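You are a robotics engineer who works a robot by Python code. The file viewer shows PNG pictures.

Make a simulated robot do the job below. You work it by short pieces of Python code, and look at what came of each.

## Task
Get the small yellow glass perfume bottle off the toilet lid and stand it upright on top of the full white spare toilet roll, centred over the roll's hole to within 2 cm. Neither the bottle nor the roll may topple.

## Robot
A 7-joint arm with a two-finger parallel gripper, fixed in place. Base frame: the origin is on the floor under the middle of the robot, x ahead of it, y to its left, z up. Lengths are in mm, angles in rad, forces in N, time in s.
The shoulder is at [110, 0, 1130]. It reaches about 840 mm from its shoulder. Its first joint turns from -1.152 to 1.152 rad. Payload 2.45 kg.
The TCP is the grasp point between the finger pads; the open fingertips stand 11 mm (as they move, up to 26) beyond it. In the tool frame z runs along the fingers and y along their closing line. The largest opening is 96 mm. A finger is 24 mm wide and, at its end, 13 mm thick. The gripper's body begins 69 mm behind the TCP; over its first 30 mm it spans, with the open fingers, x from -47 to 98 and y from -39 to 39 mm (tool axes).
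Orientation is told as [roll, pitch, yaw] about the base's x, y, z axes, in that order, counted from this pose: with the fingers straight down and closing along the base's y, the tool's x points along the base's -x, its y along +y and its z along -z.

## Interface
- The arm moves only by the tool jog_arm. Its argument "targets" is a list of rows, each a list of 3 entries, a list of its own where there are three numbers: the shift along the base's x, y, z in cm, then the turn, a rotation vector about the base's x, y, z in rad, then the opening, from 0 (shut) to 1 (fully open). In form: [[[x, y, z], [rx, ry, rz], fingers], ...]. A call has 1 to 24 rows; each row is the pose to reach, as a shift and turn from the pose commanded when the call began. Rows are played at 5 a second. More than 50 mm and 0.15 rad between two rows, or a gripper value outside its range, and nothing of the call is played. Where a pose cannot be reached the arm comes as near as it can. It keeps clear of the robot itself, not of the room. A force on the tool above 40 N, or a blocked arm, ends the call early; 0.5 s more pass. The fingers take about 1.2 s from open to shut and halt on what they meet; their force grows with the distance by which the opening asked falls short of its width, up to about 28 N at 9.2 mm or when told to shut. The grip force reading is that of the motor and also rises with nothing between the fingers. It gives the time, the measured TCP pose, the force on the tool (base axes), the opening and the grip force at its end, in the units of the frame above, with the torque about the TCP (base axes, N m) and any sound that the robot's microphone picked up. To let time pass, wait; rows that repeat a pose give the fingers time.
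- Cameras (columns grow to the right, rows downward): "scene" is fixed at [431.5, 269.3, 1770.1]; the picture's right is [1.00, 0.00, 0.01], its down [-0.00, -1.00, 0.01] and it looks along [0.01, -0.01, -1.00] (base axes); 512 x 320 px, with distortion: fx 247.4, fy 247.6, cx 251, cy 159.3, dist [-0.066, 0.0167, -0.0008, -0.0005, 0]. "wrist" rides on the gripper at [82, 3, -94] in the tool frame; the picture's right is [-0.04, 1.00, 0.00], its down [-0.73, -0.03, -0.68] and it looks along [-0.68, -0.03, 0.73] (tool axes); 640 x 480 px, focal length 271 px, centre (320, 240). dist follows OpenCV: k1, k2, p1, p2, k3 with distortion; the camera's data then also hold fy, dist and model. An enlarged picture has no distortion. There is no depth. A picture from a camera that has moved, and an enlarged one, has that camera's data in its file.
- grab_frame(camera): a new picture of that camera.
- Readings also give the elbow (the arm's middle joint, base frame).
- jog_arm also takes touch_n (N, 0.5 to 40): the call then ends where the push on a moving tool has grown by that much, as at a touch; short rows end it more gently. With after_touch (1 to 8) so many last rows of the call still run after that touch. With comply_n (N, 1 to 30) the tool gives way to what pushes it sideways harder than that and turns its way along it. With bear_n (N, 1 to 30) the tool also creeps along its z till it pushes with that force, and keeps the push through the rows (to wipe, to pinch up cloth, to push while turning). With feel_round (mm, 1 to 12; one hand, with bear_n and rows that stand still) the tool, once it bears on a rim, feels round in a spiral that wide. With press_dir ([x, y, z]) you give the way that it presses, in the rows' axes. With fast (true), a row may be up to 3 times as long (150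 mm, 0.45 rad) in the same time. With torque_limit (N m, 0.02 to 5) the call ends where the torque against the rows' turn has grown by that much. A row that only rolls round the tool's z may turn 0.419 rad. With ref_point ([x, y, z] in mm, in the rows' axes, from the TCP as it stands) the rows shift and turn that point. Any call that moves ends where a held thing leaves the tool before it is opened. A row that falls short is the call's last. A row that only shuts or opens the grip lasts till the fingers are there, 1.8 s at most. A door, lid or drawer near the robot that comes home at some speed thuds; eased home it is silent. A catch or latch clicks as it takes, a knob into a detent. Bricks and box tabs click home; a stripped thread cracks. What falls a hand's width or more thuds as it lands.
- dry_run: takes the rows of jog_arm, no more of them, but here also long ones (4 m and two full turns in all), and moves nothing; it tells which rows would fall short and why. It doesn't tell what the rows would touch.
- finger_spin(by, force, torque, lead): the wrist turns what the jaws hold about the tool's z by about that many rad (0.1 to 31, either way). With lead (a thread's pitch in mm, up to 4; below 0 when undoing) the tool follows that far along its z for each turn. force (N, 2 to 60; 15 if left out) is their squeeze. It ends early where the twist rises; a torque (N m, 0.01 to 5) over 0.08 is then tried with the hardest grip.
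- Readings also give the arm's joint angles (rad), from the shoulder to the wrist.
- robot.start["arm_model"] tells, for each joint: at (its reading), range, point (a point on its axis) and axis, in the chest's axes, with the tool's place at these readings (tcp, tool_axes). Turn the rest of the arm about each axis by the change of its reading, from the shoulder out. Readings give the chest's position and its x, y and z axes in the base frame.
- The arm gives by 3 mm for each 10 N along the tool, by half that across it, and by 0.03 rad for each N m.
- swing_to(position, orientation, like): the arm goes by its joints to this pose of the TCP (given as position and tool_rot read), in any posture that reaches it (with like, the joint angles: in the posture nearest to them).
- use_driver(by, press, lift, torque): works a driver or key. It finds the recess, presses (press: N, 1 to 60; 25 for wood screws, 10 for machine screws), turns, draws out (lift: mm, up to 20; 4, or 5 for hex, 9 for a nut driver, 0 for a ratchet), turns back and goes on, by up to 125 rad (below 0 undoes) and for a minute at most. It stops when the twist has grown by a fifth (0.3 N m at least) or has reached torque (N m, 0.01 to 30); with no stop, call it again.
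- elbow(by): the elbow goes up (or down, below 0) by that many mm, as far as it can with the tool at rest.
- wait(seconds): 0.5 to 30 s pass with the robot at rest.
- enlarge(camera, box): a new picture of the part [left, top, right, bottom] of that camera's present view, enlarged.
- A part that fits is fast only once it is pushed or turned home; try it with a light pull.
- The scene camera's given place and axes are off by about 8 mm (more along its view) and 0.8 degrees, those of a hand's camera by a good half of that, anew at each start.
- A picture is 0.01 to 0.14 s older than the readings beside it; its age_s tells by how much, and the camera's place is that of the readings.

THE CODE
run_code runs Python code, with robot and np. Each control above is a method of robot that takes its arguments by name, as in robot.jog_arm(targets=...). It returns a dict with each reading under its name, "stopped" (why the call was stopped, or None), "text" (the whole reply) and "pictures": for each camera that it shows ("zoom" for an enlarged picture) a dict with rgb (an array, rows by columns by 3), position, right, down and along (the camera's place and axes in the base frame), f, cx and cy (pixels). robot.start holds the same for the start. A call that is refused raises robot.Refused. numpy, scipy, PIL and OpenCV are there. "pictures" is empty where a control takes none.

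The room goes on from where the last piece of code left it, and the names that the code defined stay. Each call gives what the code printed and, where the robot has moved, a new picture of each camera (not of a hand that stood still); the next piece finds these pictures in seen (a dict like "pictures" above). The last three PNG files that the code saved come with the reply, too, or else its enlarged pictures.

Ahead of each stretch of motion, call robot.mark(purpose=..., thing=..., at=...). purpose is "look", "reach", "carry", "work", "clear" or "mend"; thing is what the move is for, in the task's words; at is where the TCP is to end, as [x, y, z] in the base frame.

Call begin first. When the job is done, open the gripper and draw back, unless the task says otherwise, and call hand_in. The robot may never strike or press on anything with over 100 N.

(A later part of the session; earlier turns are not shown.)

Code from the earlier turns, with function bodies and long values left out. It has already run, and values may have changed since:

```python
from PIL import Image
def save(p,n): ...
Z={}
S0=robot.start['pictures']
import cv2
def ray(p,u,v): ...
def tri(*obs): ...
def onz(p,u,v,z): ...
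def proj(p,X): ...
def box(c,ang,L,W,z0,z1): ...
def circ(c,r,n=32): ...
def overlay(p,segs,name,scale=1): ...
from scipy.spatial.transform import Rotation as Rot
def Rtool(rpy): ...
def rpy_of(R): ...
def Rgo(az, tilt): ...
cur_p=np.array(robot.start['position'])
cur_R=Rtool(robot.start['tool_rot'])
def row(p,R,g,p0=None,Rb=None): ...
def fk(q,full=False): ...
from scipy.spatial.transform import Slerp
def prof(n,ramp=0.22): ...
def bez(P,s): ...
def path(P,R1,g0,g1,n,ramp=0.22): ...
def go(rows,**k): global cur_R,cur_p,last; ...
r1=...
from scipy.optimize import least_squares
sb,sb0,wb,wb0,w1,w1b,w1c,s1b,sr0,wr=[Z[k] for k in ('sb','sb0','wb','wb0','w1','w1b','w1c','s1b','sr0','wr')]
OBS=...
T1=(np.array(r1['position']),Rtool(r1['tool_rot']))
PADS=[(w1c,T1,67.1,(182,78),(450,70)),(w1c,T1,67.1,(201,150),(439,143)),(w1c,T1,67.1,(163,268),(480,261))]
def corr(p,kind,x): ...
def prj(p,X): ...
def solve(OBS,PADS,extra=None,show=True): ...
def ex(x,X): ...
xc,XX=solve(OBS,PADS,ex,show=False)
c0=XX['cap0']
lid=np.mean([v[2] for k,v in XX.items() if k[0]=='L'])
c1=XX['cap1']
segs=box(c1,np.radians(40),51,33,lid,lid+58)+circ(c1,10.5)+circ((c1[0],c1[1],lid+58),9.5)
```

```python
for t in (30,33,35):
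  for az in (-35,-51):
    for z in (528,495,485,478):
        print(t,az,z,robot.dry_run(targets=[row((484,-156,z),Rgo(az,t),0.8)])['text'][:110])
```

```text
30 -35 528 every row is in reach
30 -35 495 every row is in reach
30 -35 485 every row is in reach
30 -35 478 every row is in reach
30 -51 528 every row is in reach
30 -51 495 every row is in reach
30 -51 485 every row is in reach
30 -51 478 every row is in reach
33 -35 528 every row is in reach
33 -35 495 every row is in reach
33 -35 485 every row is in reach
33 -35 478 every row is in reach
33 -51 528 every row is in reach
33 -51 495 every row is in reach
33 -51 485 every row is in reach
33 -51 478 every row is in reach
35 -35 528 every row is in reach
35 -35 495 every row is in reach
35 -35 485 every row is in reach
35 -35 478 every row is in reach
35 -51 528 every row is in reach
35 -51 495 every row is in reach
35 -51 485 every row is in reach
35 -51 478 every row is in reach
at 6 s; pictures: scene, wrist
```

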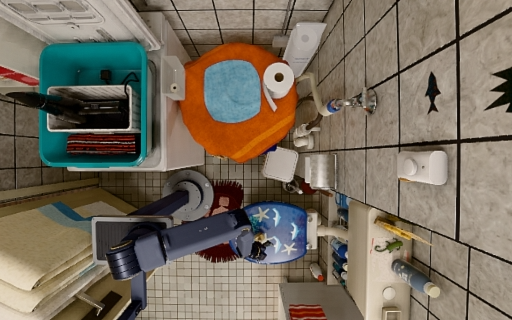

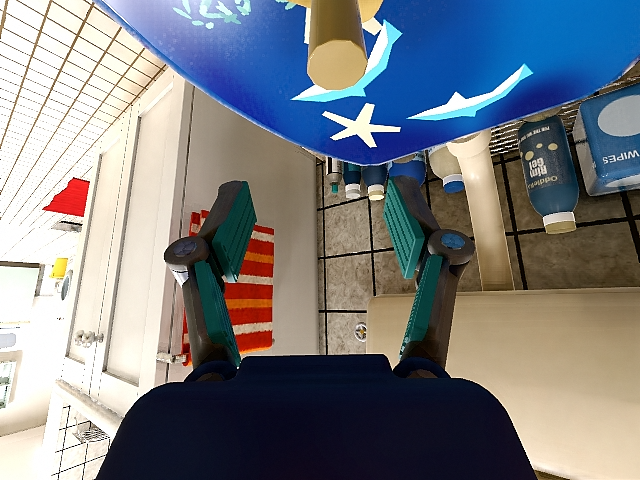

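```python
Rg=Rgo(-54,35);G=np.array([484.5,-156.7,484.])
s=prof(10,0.3);C=bez([cur_p,G+[0,0,70],G+[0,0,45],G],s);sl=Slerp([0,1],Rot.from_matrix([cur_R,Rg]))
rows=[row(c,sl(min(1,u/0.6)).as_matrix(),0.85) for c,u in zip(C,s)]
d=robot.dry_run(targets=rows)['text'];print(d)
if 'every row is in reach' in d:
    robot.mark(purpose='reach',thing='small yellow glass perfume bottle',at=[float(x) for x in G])
    r2=go(rows)
```

```text
every row is in reach
time_s: 8.1
position: [481.9, -157.1, 483.7]
tool_rot: [-0.002, -0.61, -0.937]
wrist_force: [-0.1, 0.6, -0.1]
torque: [0.0, 0.03, -0.04]
width: 81.1
gripper_force: 0.0
joint angles: [-0.016, 2.063, -0.222, 1.091, 0.838, -0.466, 0.257]
elbow: [380.6, 0.4, 955.7]
joints allow a turn about the tool's z of: [3.142, -3.316]
chest position: [108.7, 0.2, 1129.8]
chest axes: [[1.0, 0.0, 0.0], [0.0, 1.0, 0.0], [0.0, 0.0, 1.0]]
at 8 s; pictures: scene, wrist
```

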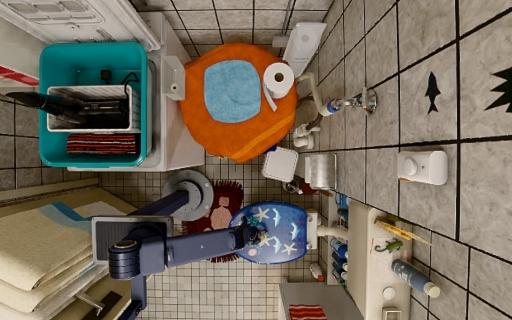

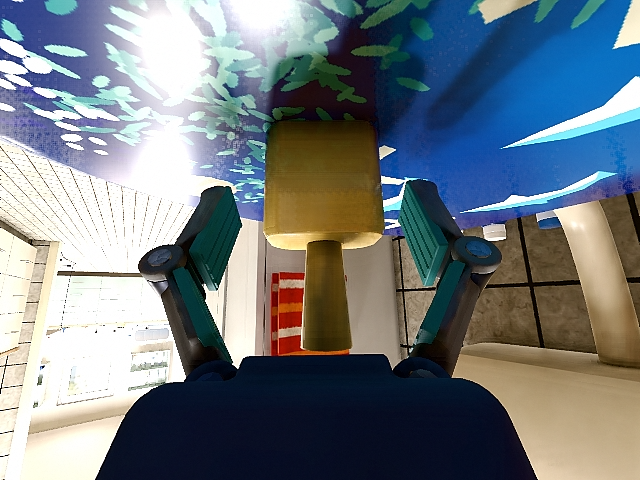

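```python
W2=seen['wrist'];T2=(np.array(r2['position']),Rtool(r2['tool_rot']))
Z['w2']=robot.enlarge(camera='wrist',box=[150,110,490,365])['pictures']['zoom']
segs=box(c1,np.radians(36),51,33,lid,lid+56)+circ(c1,10.5)+circ((c1[0],c1[1],lid+56),8.5)
overlay(corr(Z['w2'],'w',xc),segs,'a.png',2)
print(corr(W2,'w',xc)['position'])
```

```text
[413.4591175  -60.26904767 514.79387403]
at 8 s; pictures: a.png
```

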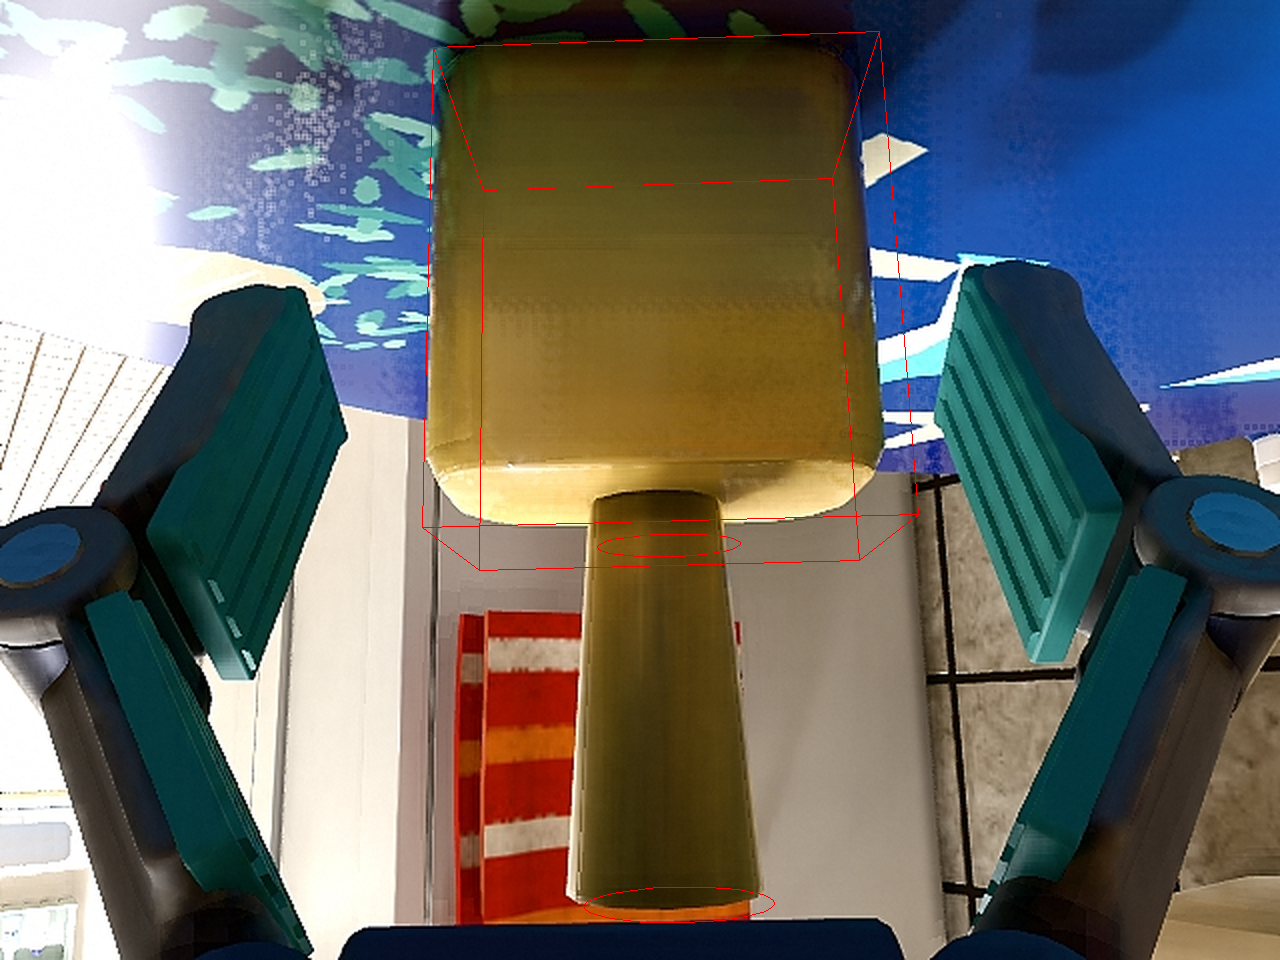

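```python
robot.mark(purpose='reach',thing='small yellow glass perfume bottle',at=[float(x) for x in G])
r3=go([[[0,0,0],[0,0,0],0.38]])
Z['w3']=robot.enlarge(camera='wrist',box=[150,110,490,365])['pictures']['zoom']
```

```text
time_s: 9.5
position: [481.9, -157.2, 483.9]
tool_rot: [0.0, -0.61, -0.938]
wrist_force: [0.5, -0.5, 1.6]
mean force: [0.01, 0.3, 0.09]
torque: [0.0, -0.01, -0.03]
width: 52.4
gripper_force: 27.9
joint angles: [-0.016, 2.063, -0.222, 1.093, 0.834, -0.466, 0.26]
elbow: [383.2, -0.2, 952.4]
joints allow a turn about the tool's z of: [3.142, -3.316]
chest position: [108.7, 0.2, 1129.8]
chest axes: [[1.0, 0.0, 0.0], [0.0, 1.0, 0.0], [0.0, 0.0, 1.0]]
at 10 s; pictures: scene, wrist, 090_zoom.png
```

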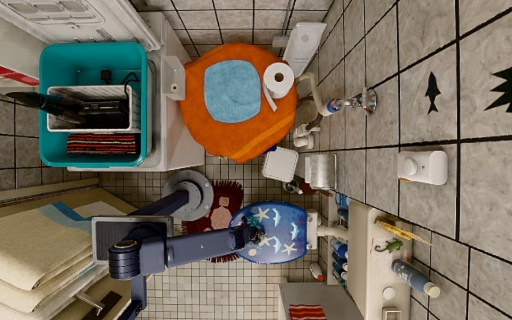

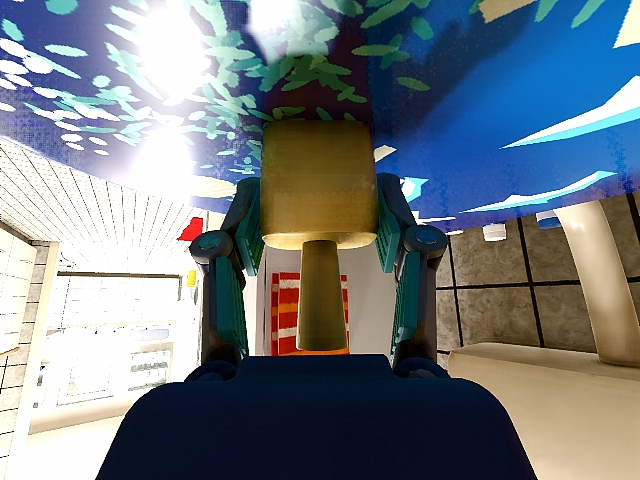

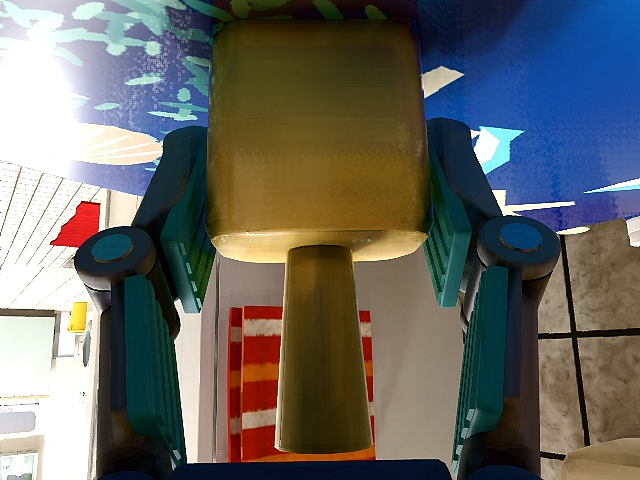

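```python
T3=(np.array(r3['position']),Rtool(r3['tool_rot']));W3=seen['wrist']
Z['sr1']=robot.enlarge(camera='scene',box=[255,58,303,100])['pictures']['zoom']
src=corr(sr0,'s',xc)
for z in (805,812,820): print(z,onz(src,240,140,z),onz(src,175,140,z),onz(src,304,140,z))
H=onz(src,240,140,812)
Rp=Rgo(48,35);hov=np.array([H[0],H[1],812+44+45.])
P=[(484,-157,740),(470,230,990),hov]
rows=path(P,Rp,0.38,0.38,24,0.18)
A=np.array([r[0] for r in rows])*10+cur_p
print(np.c_[A.round(0),np.linalg.norm(np.diff(np.r_[[cur_p],A],axis=0),axis=1).round(1)])
print(robot.dry_run(targets=rows)['text'])
```

```text
805 [549.  577.4 805. ] [488.6 577.5 805. ] [608.5 577.4 805. ]
812 [548.1 575.2 812. ] [488.2 575.2 812. ] [607.2 575.1 812. ]
820 [547.1 572.6 820. ] [487.7 572.6 820. ] [605.7 572.6 820. ]
[[ 484.  -157.   490.     5.7]
 [ 484.  -156.   506.    16.8]
 [ 484.  -152.   534.    28. ]
 [ 484.  -142.   572.    39.1]
 [ 484.  -124.   616.    47.7]
 [ 483.   -99.   658.    48.2]
 [ 483.   -70.   696.    48.2]
 [ 483.   -38.   732.    48.2]
 [ 484.    -2.   764.    48.2]
 [ 485.    36.   794.    48.2]
 [ 487.    77.   820.    48.2]
 [ 489.   119.   843.    48.2]
 [ 491.   162.   864.    48.2]
 [ 495.   207.   881.    48.2]
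 [ 499.   253.   895.    48.2]
 [ 503.   300.   907.    48.2]
 [ 509.   347.   914.    48.2]
 [ 515.   395.   918.    48.2]
 [ 523.   442.   919.    48.2]
 [ 531.   489.   916.    47.6]
 [ 538.   527.   911.    39. ]
 [ 543.   554.   906.    27.9]
 [ 547.   570.   902.    16.7]
 [ 548.   575.   901.     5.5]]
every row is in reach
at 10 s; pictures: scene, wrist, 092_zoom.png
```

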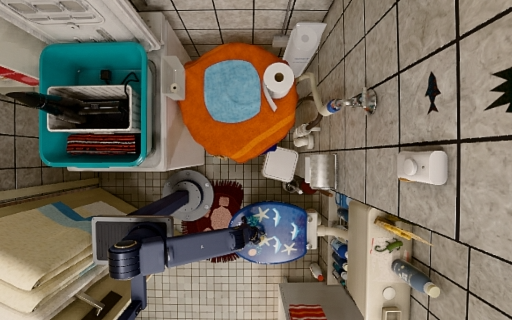

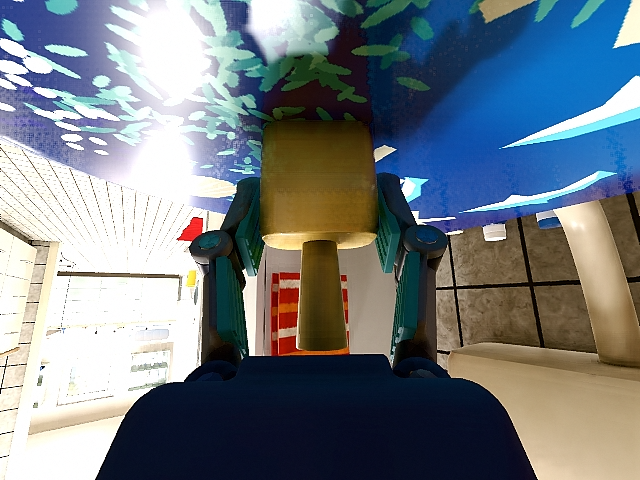

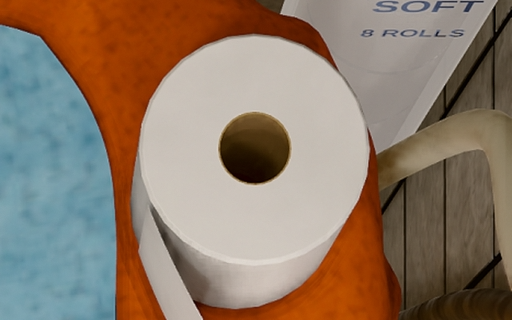

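```python
robot.mark(purpose='carry',thing='small yellow glass perfume bottle',at=[float(H[0]),float(H[1]),856.])
r4=go(rows)
Z['w4']=robot.enlarge(camera='wrist',box=[180,0,460,210])['pictures']['zoom']
Z['s4b']=robot.enlarge(camera='scene',box=[250,55,308,105])['pictures']['zoom']
```

```text
time_s: 14.9
position: [546.5, 574.3, 903.2]
tool_rot: [-0.002, -0.608, 0.843]
wrist_force: [0.7, 0.7, -0.6]
torque: [-0.01, 0.06, -0.02]
width: 52.4
gripper_force: 27.7
joint angles: [-1.007, 1.316, -0.204, 0.716, 0.197, 0.517, 0.033]
elbow: [288.4, 264.9, 1185.5]
joints allow a turn about the tool's z of: [3.142, -3.491]
chest position: [108.7, 0.2, 1129.8]
chest axes: [[1.0, 0.0, 0.0], [0.0, 1.0, 0.0], [0.0, 0.0, 1.0]]
at 15 s; pictures: scene, wrist, 096_zoom.png, 097_zoom.png
```

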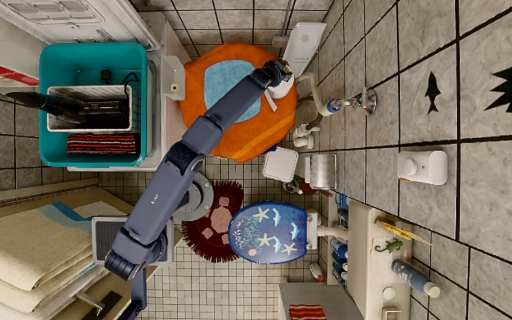

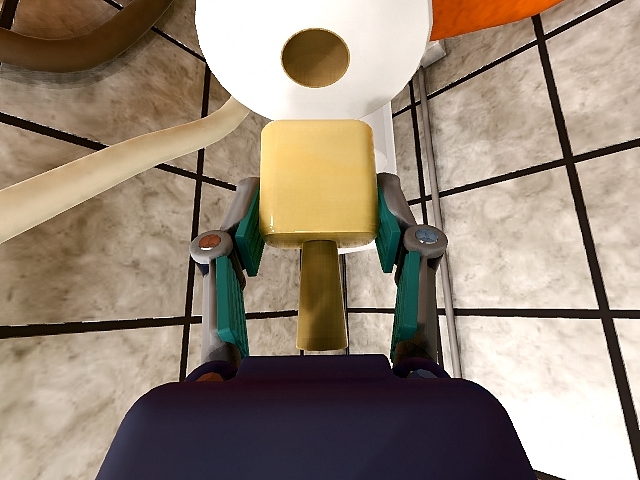

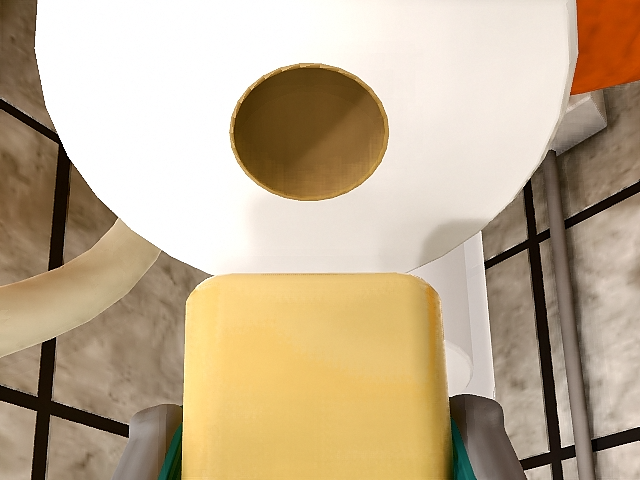

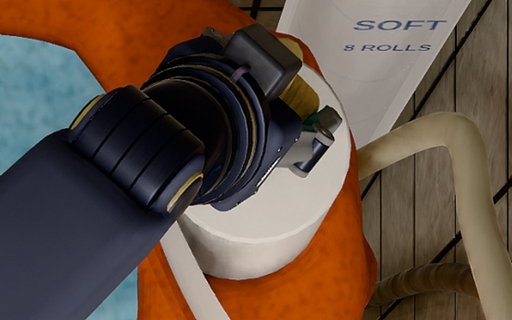

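```python
W4=seen['wrist'];T4=(np.array(r4['position']),Rtool(r4['tool_rot']))
def blob(p,seed,thr):
    g=p['rgb'][...,2].astype(np.uint8);m=(g<thr).astype(np.uint8)
    n,lab=cv2.connectedComponents(m);c=max(cv2.findContours((lab==lab[seed[1],seed[0]]).astype(np.uint8),cv2.RETR_EXTERNAL,cv2.CHAIN_APPROX_NONE)[0],key=len)
    return c[:,0,:].astype(float)+.5
def fitc(p,pts,z):
    Q=np.array([onz(p,u,v,z) for u,v in pts])[:,:2]
    s=np.linalg.lstsq(np.c_[2*Q,np.ones(len(Q))],(Q**2).sum(1),rcond=None)[0];r=np.sqrt(s[2]+s[0]**2+s[1]**2)
    return s[:2].round(1),round(2*r,2),round(np.std(np.linalg.norm(Q-s[:2],axis=1)),2)
cw=blob(Z['w4'],(309,130),170);cs=blob(Z['sr1'],(255,148),130)
pw=corr(Z['w4'],'w',xc);ps=corr(Z['sr1'],'s',xc)
for z in (800,806,812,818,824): print(z,'wrist',fitc(pw,cw,z),'scene',fitc(ps,cs,z))
# bottle axis in the hand, from the known grip width: body half-width and neck top
pw3=corr(Z['w3'],'w',xc)
for nm,(u,v) in {'neck L':(276,446),'neck R':(373,446)}.items():
    o,d=ray(pw3,u,v);t=(np.r_[c1[:2],0]-o)[:2]@np.array([np.cos(np.radians(-54)),np.sin(np.radians(-54))])/(d[:2]@np.array([np.cos(np.radians(-54)),np.sin(np.radians(-54))]))
    print(nm,(o+t*d).round(1),(T3[1].T@(o+t*d-T3[0])).round(1))
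o,d=ray(pw3,315,19);print('near bottom edge on lid',onz(pw3,315,19,lid),'tcp',T3[0])
print('cap from W1+W2',tri((corr(w1,'w',xc),310,261),(corr(Z['w2'],'w',xc),333,449)))
```

```text
800 wrist (array([557.6, 584.4]), np.float64(40.35), np.float64(0.1)) scene (array([549.3, 578.8]), np.float64(37.48), np.float64(0.16))
806 wrist (array([553.6, 580.2]), np.float64(38.56), np.float64(0.09)) scene (array([548.5, 576.9]), np.float64(37.24), np.float64(0.16))
812 wrist (array([549.5, 575.9]), np.float64(36.77), np.float64(0.09)) scene (array([547.8, 575. ]), np.float64(37.01), np.float64(0.16))
818 wrist (array([545.5, 571.6]), np.float64(34.98), np.float64(0.09)) scene (array([547.1, 573. ]), np.float64(36.76), np.float64(0.16))
824 wrist (array([541.4, 567.3]), np.float64(33.19), np.float64(0.08)) scene (array([546.3, 571.1]), np.float64(36.55), np.float64(0.15))
neck L [ 473.  -165.   534.6] [-29.9 -11.8 -41. ]
neck R [ 490.4 -152.4  535. ] [-30.3   9.7 -41.2]
near bottom edge on lid [ 472.5 -145.1  439.9] tcp [ 481.9 -157.2  483.9]
cap from W1+W2 (array([ 484. , -157.2,  535.6]), [0.7, 0.7])
at 15 s; pictures: none, as the robot has not moved
```

```python
dz=[5,13,21,29,35,39,42,44,45.3,46.6,47.9,49.2,50.5,51.8,53]
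rows=[[[0.12*min(1,z/29),0.05*min(1,z/29),-z/10],[0,0,0],0.38] for z in dz]
robot.mark(purpose='carry',thing='small yellow glass perfume bottle',at=[547.7,574.8,856.])
r5=go(rows,touch_n=2.5)
Z['w5']=robot.enlarge(camera='wrist',box=[180,30,460,240])['pictures']['zoom']
```

```text
time_s: 18.4
position: [547.4, 575.1, 854.1]
tool_rot: [-0.001, -0.607, 0.841]
wrist_force: [0.7, 0.2, 1.4]
torque: [-0.04, -0.01, 0.0]
width: 52.4
gripper_force: 28.1
joint angles: [-0.998, 1.447, -0.206, 0.609, 0.194, 0.492, 0.051]
elbow: [290.8, 266.4, 1142.9]
joints allow a turn about the tool's z of: [3.142, -3.491]
chest position: [108.7, 0.2, 1129.8]
chest axes: [[1.0, 0.0, 0.0], [0.0, 1.0, 0.0], [0.0, 0.0, 1.0]]
stopped in row 13: the force on the tool changed by as much as was asked; the commanded pose now lies on the row's line, as far along as the tool got
at 18 s; pictures: scene, wrist, 100_zoom.png
```

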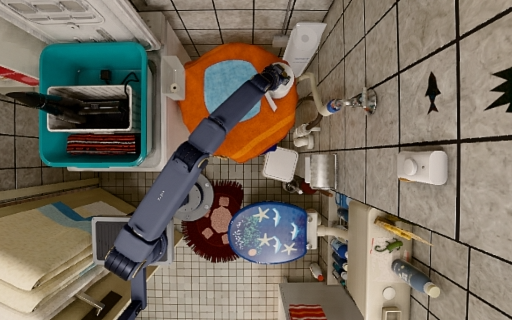

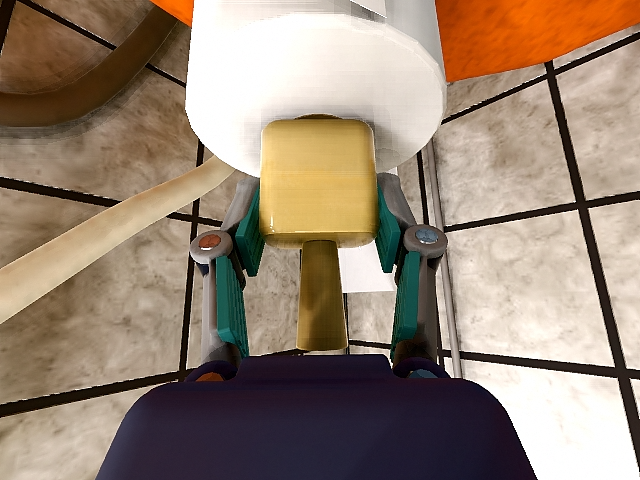

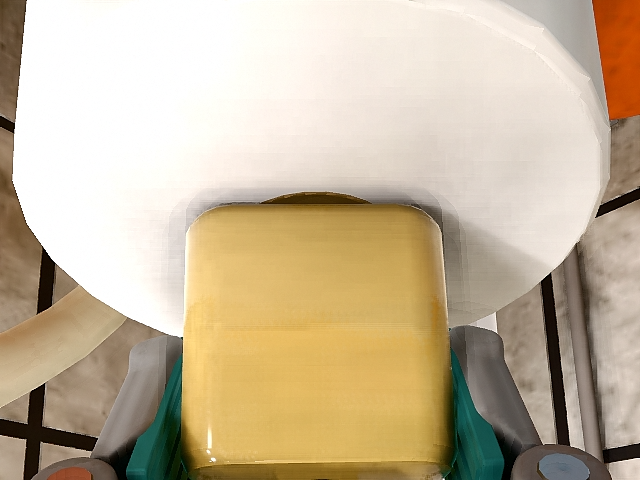

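```python
out=cur_p-130*cur_R[:,2]
robot.mark(purpose='clear',thing='small yellow glass perfume bottle',at=[float(x) for x in out])
r6=go([[[0,0,0],[0,0,0],0.9]])
```

```text
time_s: 19.6
position: [547.3, 575.0, 854.1]
tool_rot: [-0.003, -0.607, 0.841]
wrist_force: [0.3, -0.3, 0.1]
mean force: [-0.23, 0.23, -0.02]
torque: [-0.02, -0.01, -0.01]
width: 86.6
gripper_force: 0.0
joint angles: [-0.998, 1.447, -0.206, 0.609, 0.194, 0.492, 0.051]
elbow: [290.8, 266.4, 1142.9]
joints allow a turn about the tool's z of: [3.142, -3.491]
chest position: [108.7, 0.2, 1129.8]
chest axes: [[1.0, 0.0, 0.0], [0.0, 1.0, 0.0], [0.0, 0.0, 1.0]]
at 20 s; pictures: scene, wrist
```

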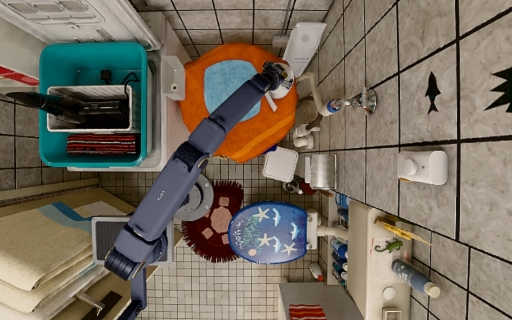

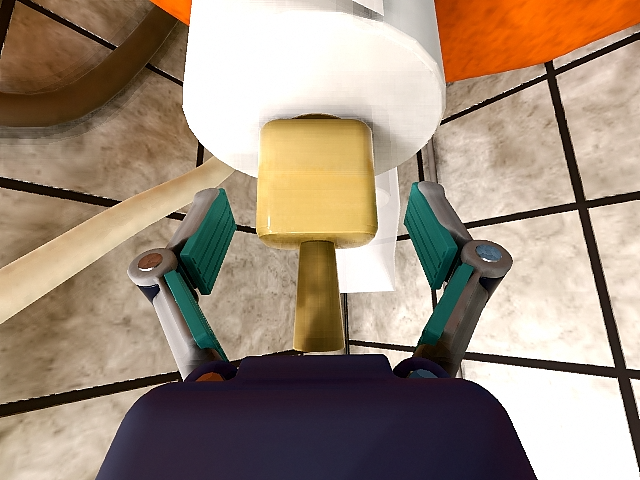

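```python
f=np.array([np.cos(np.radians(48)),np.sin(np.radians(48)),0])
out=cur_p-120*f+[0,0,110]
rows=path([cur_p-70*cur_R[:,2],out],cur_R,0.9,1.0,9,0.35)
d=robot.dry_run(targets=rows)['text'];print(d)
if 'every row is in reach' in d:
    robot.mark(purpose='clear',thing='small yellow glass perfume bottle',at=[float(x) for x in out])
    r7=go(rows)
    Z['w7']=robot.enlarge(camera='wrist',box=[210,50,430,215])['pictures']['zoom']
    Z['s7']=robot.enlarge(camera='scene',box=[255,58,303,100])['pictures']['zoom']
```

```text
every row is in reach
time_s: 21.8
position: [466.8, 484.6, 963.4]
tool_rot: [0.001, -0.607, 0.841]
wrist_force: [-0.1, 0.5, -0.2]
torque: [0.0, 0.01, 0.0]
width: 95.6
gripper_force: 0.0
joint angles: [-1.072, 0.81, -0.164, 1.564, 0.18, 0.175, -0.016]
elbow: [237.6, 219.0, 1334.5]
joints allow a turn about the tool's z of: [3.142, -4.189]
chest position: [108.7, 0.2, 1129.8]
chest axes: [[1.0, 0.0, 0.0], [0.0, 1.0, 0.0], [0.0, 0.0, 1.0]]
at 22 s; pictures: scene, wrist, 106_zoom.png, 107_zoom.png
```

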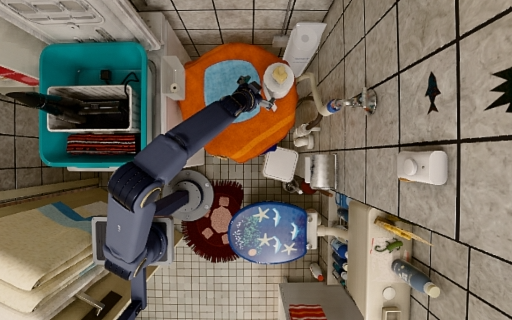

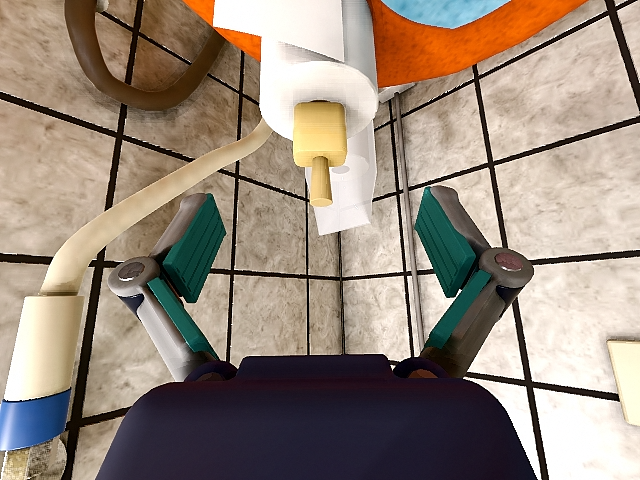

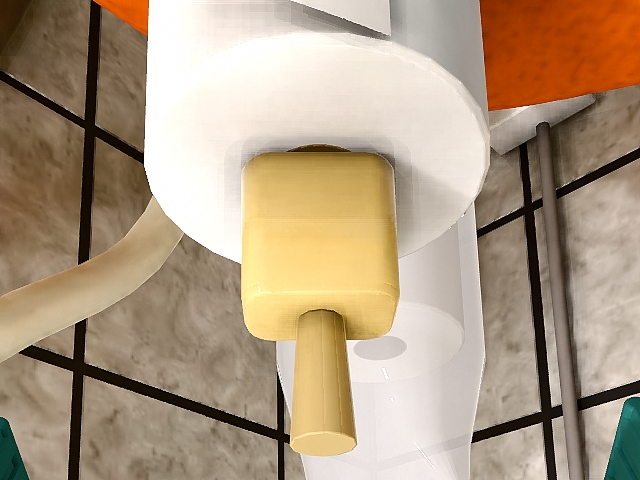

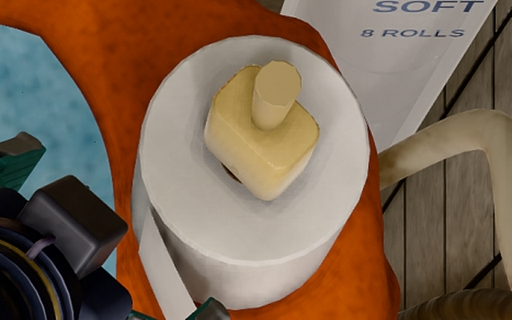

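```python
top=tri((corr(Z['s7'],'s',xc),278,83),(corr(Z['w7'],'w',xc),323,443));print('neck top',top,'offset from hole',(top[0][:2]-[548.5,575.3]).round(1))
a=Image.fromarray(S0['scene']['rgb']).resize((1024,640),Image.LANCZOS);b=Image.fromarray(seen['scene']['rgb']).resize((1024,640),Image.LANCZOS)
im=Image.new('RGB',(1024,1280));im.paste(a,(0,0));im.paste(b,(0,640));im.save('cmp.png')
```

```text
neck top (array([547.4, 574.2, 906.8]), [0.5, 0.5]) offset from hole [-1.1 -1.1]
at 22 s; pictures: cmp.png
```

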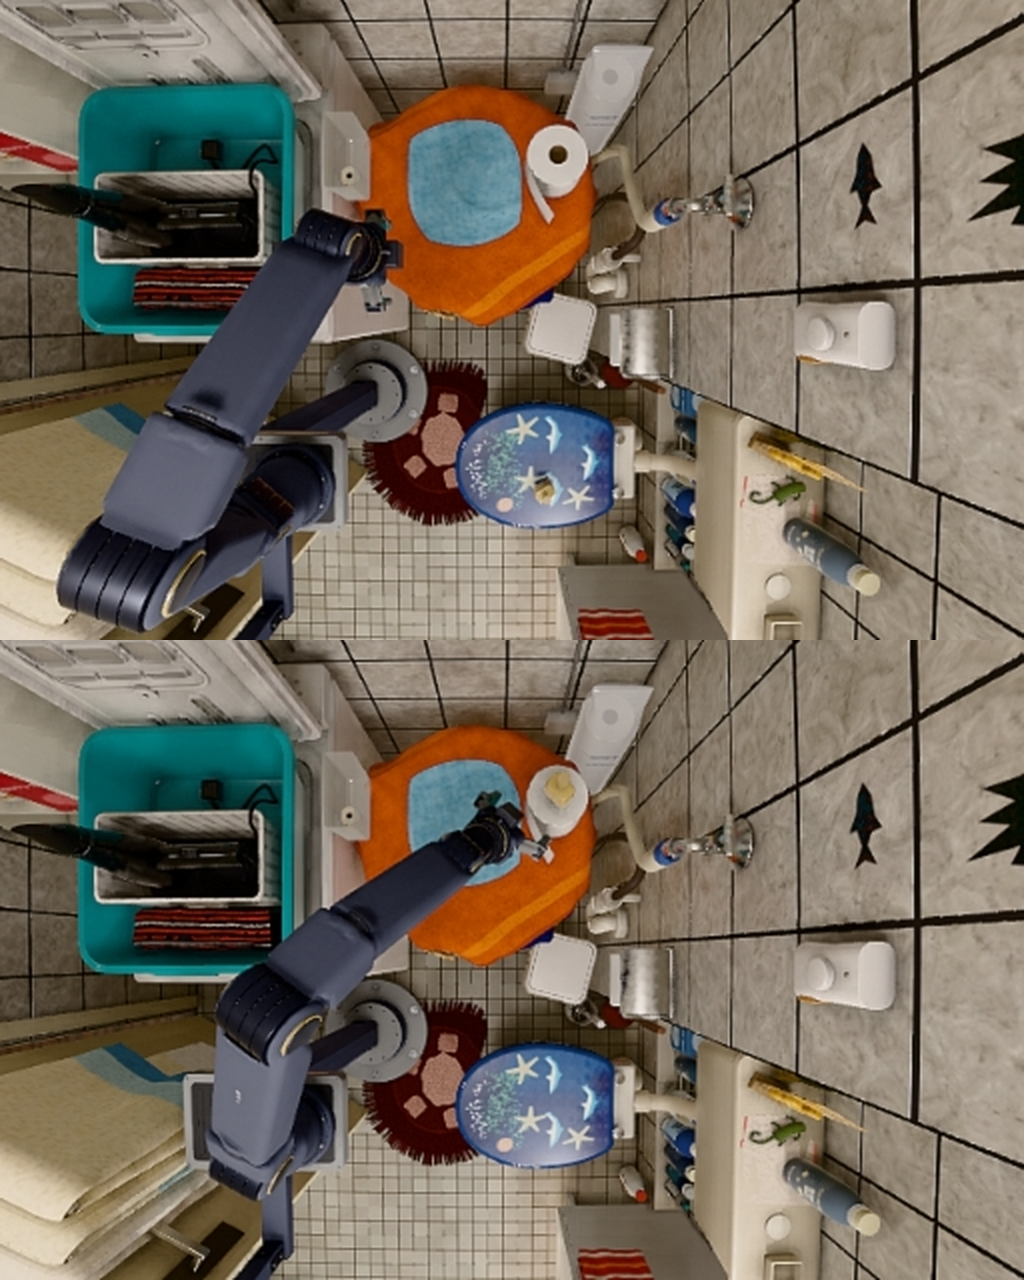

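Request:
hand_in()

```text
Handed in.
```

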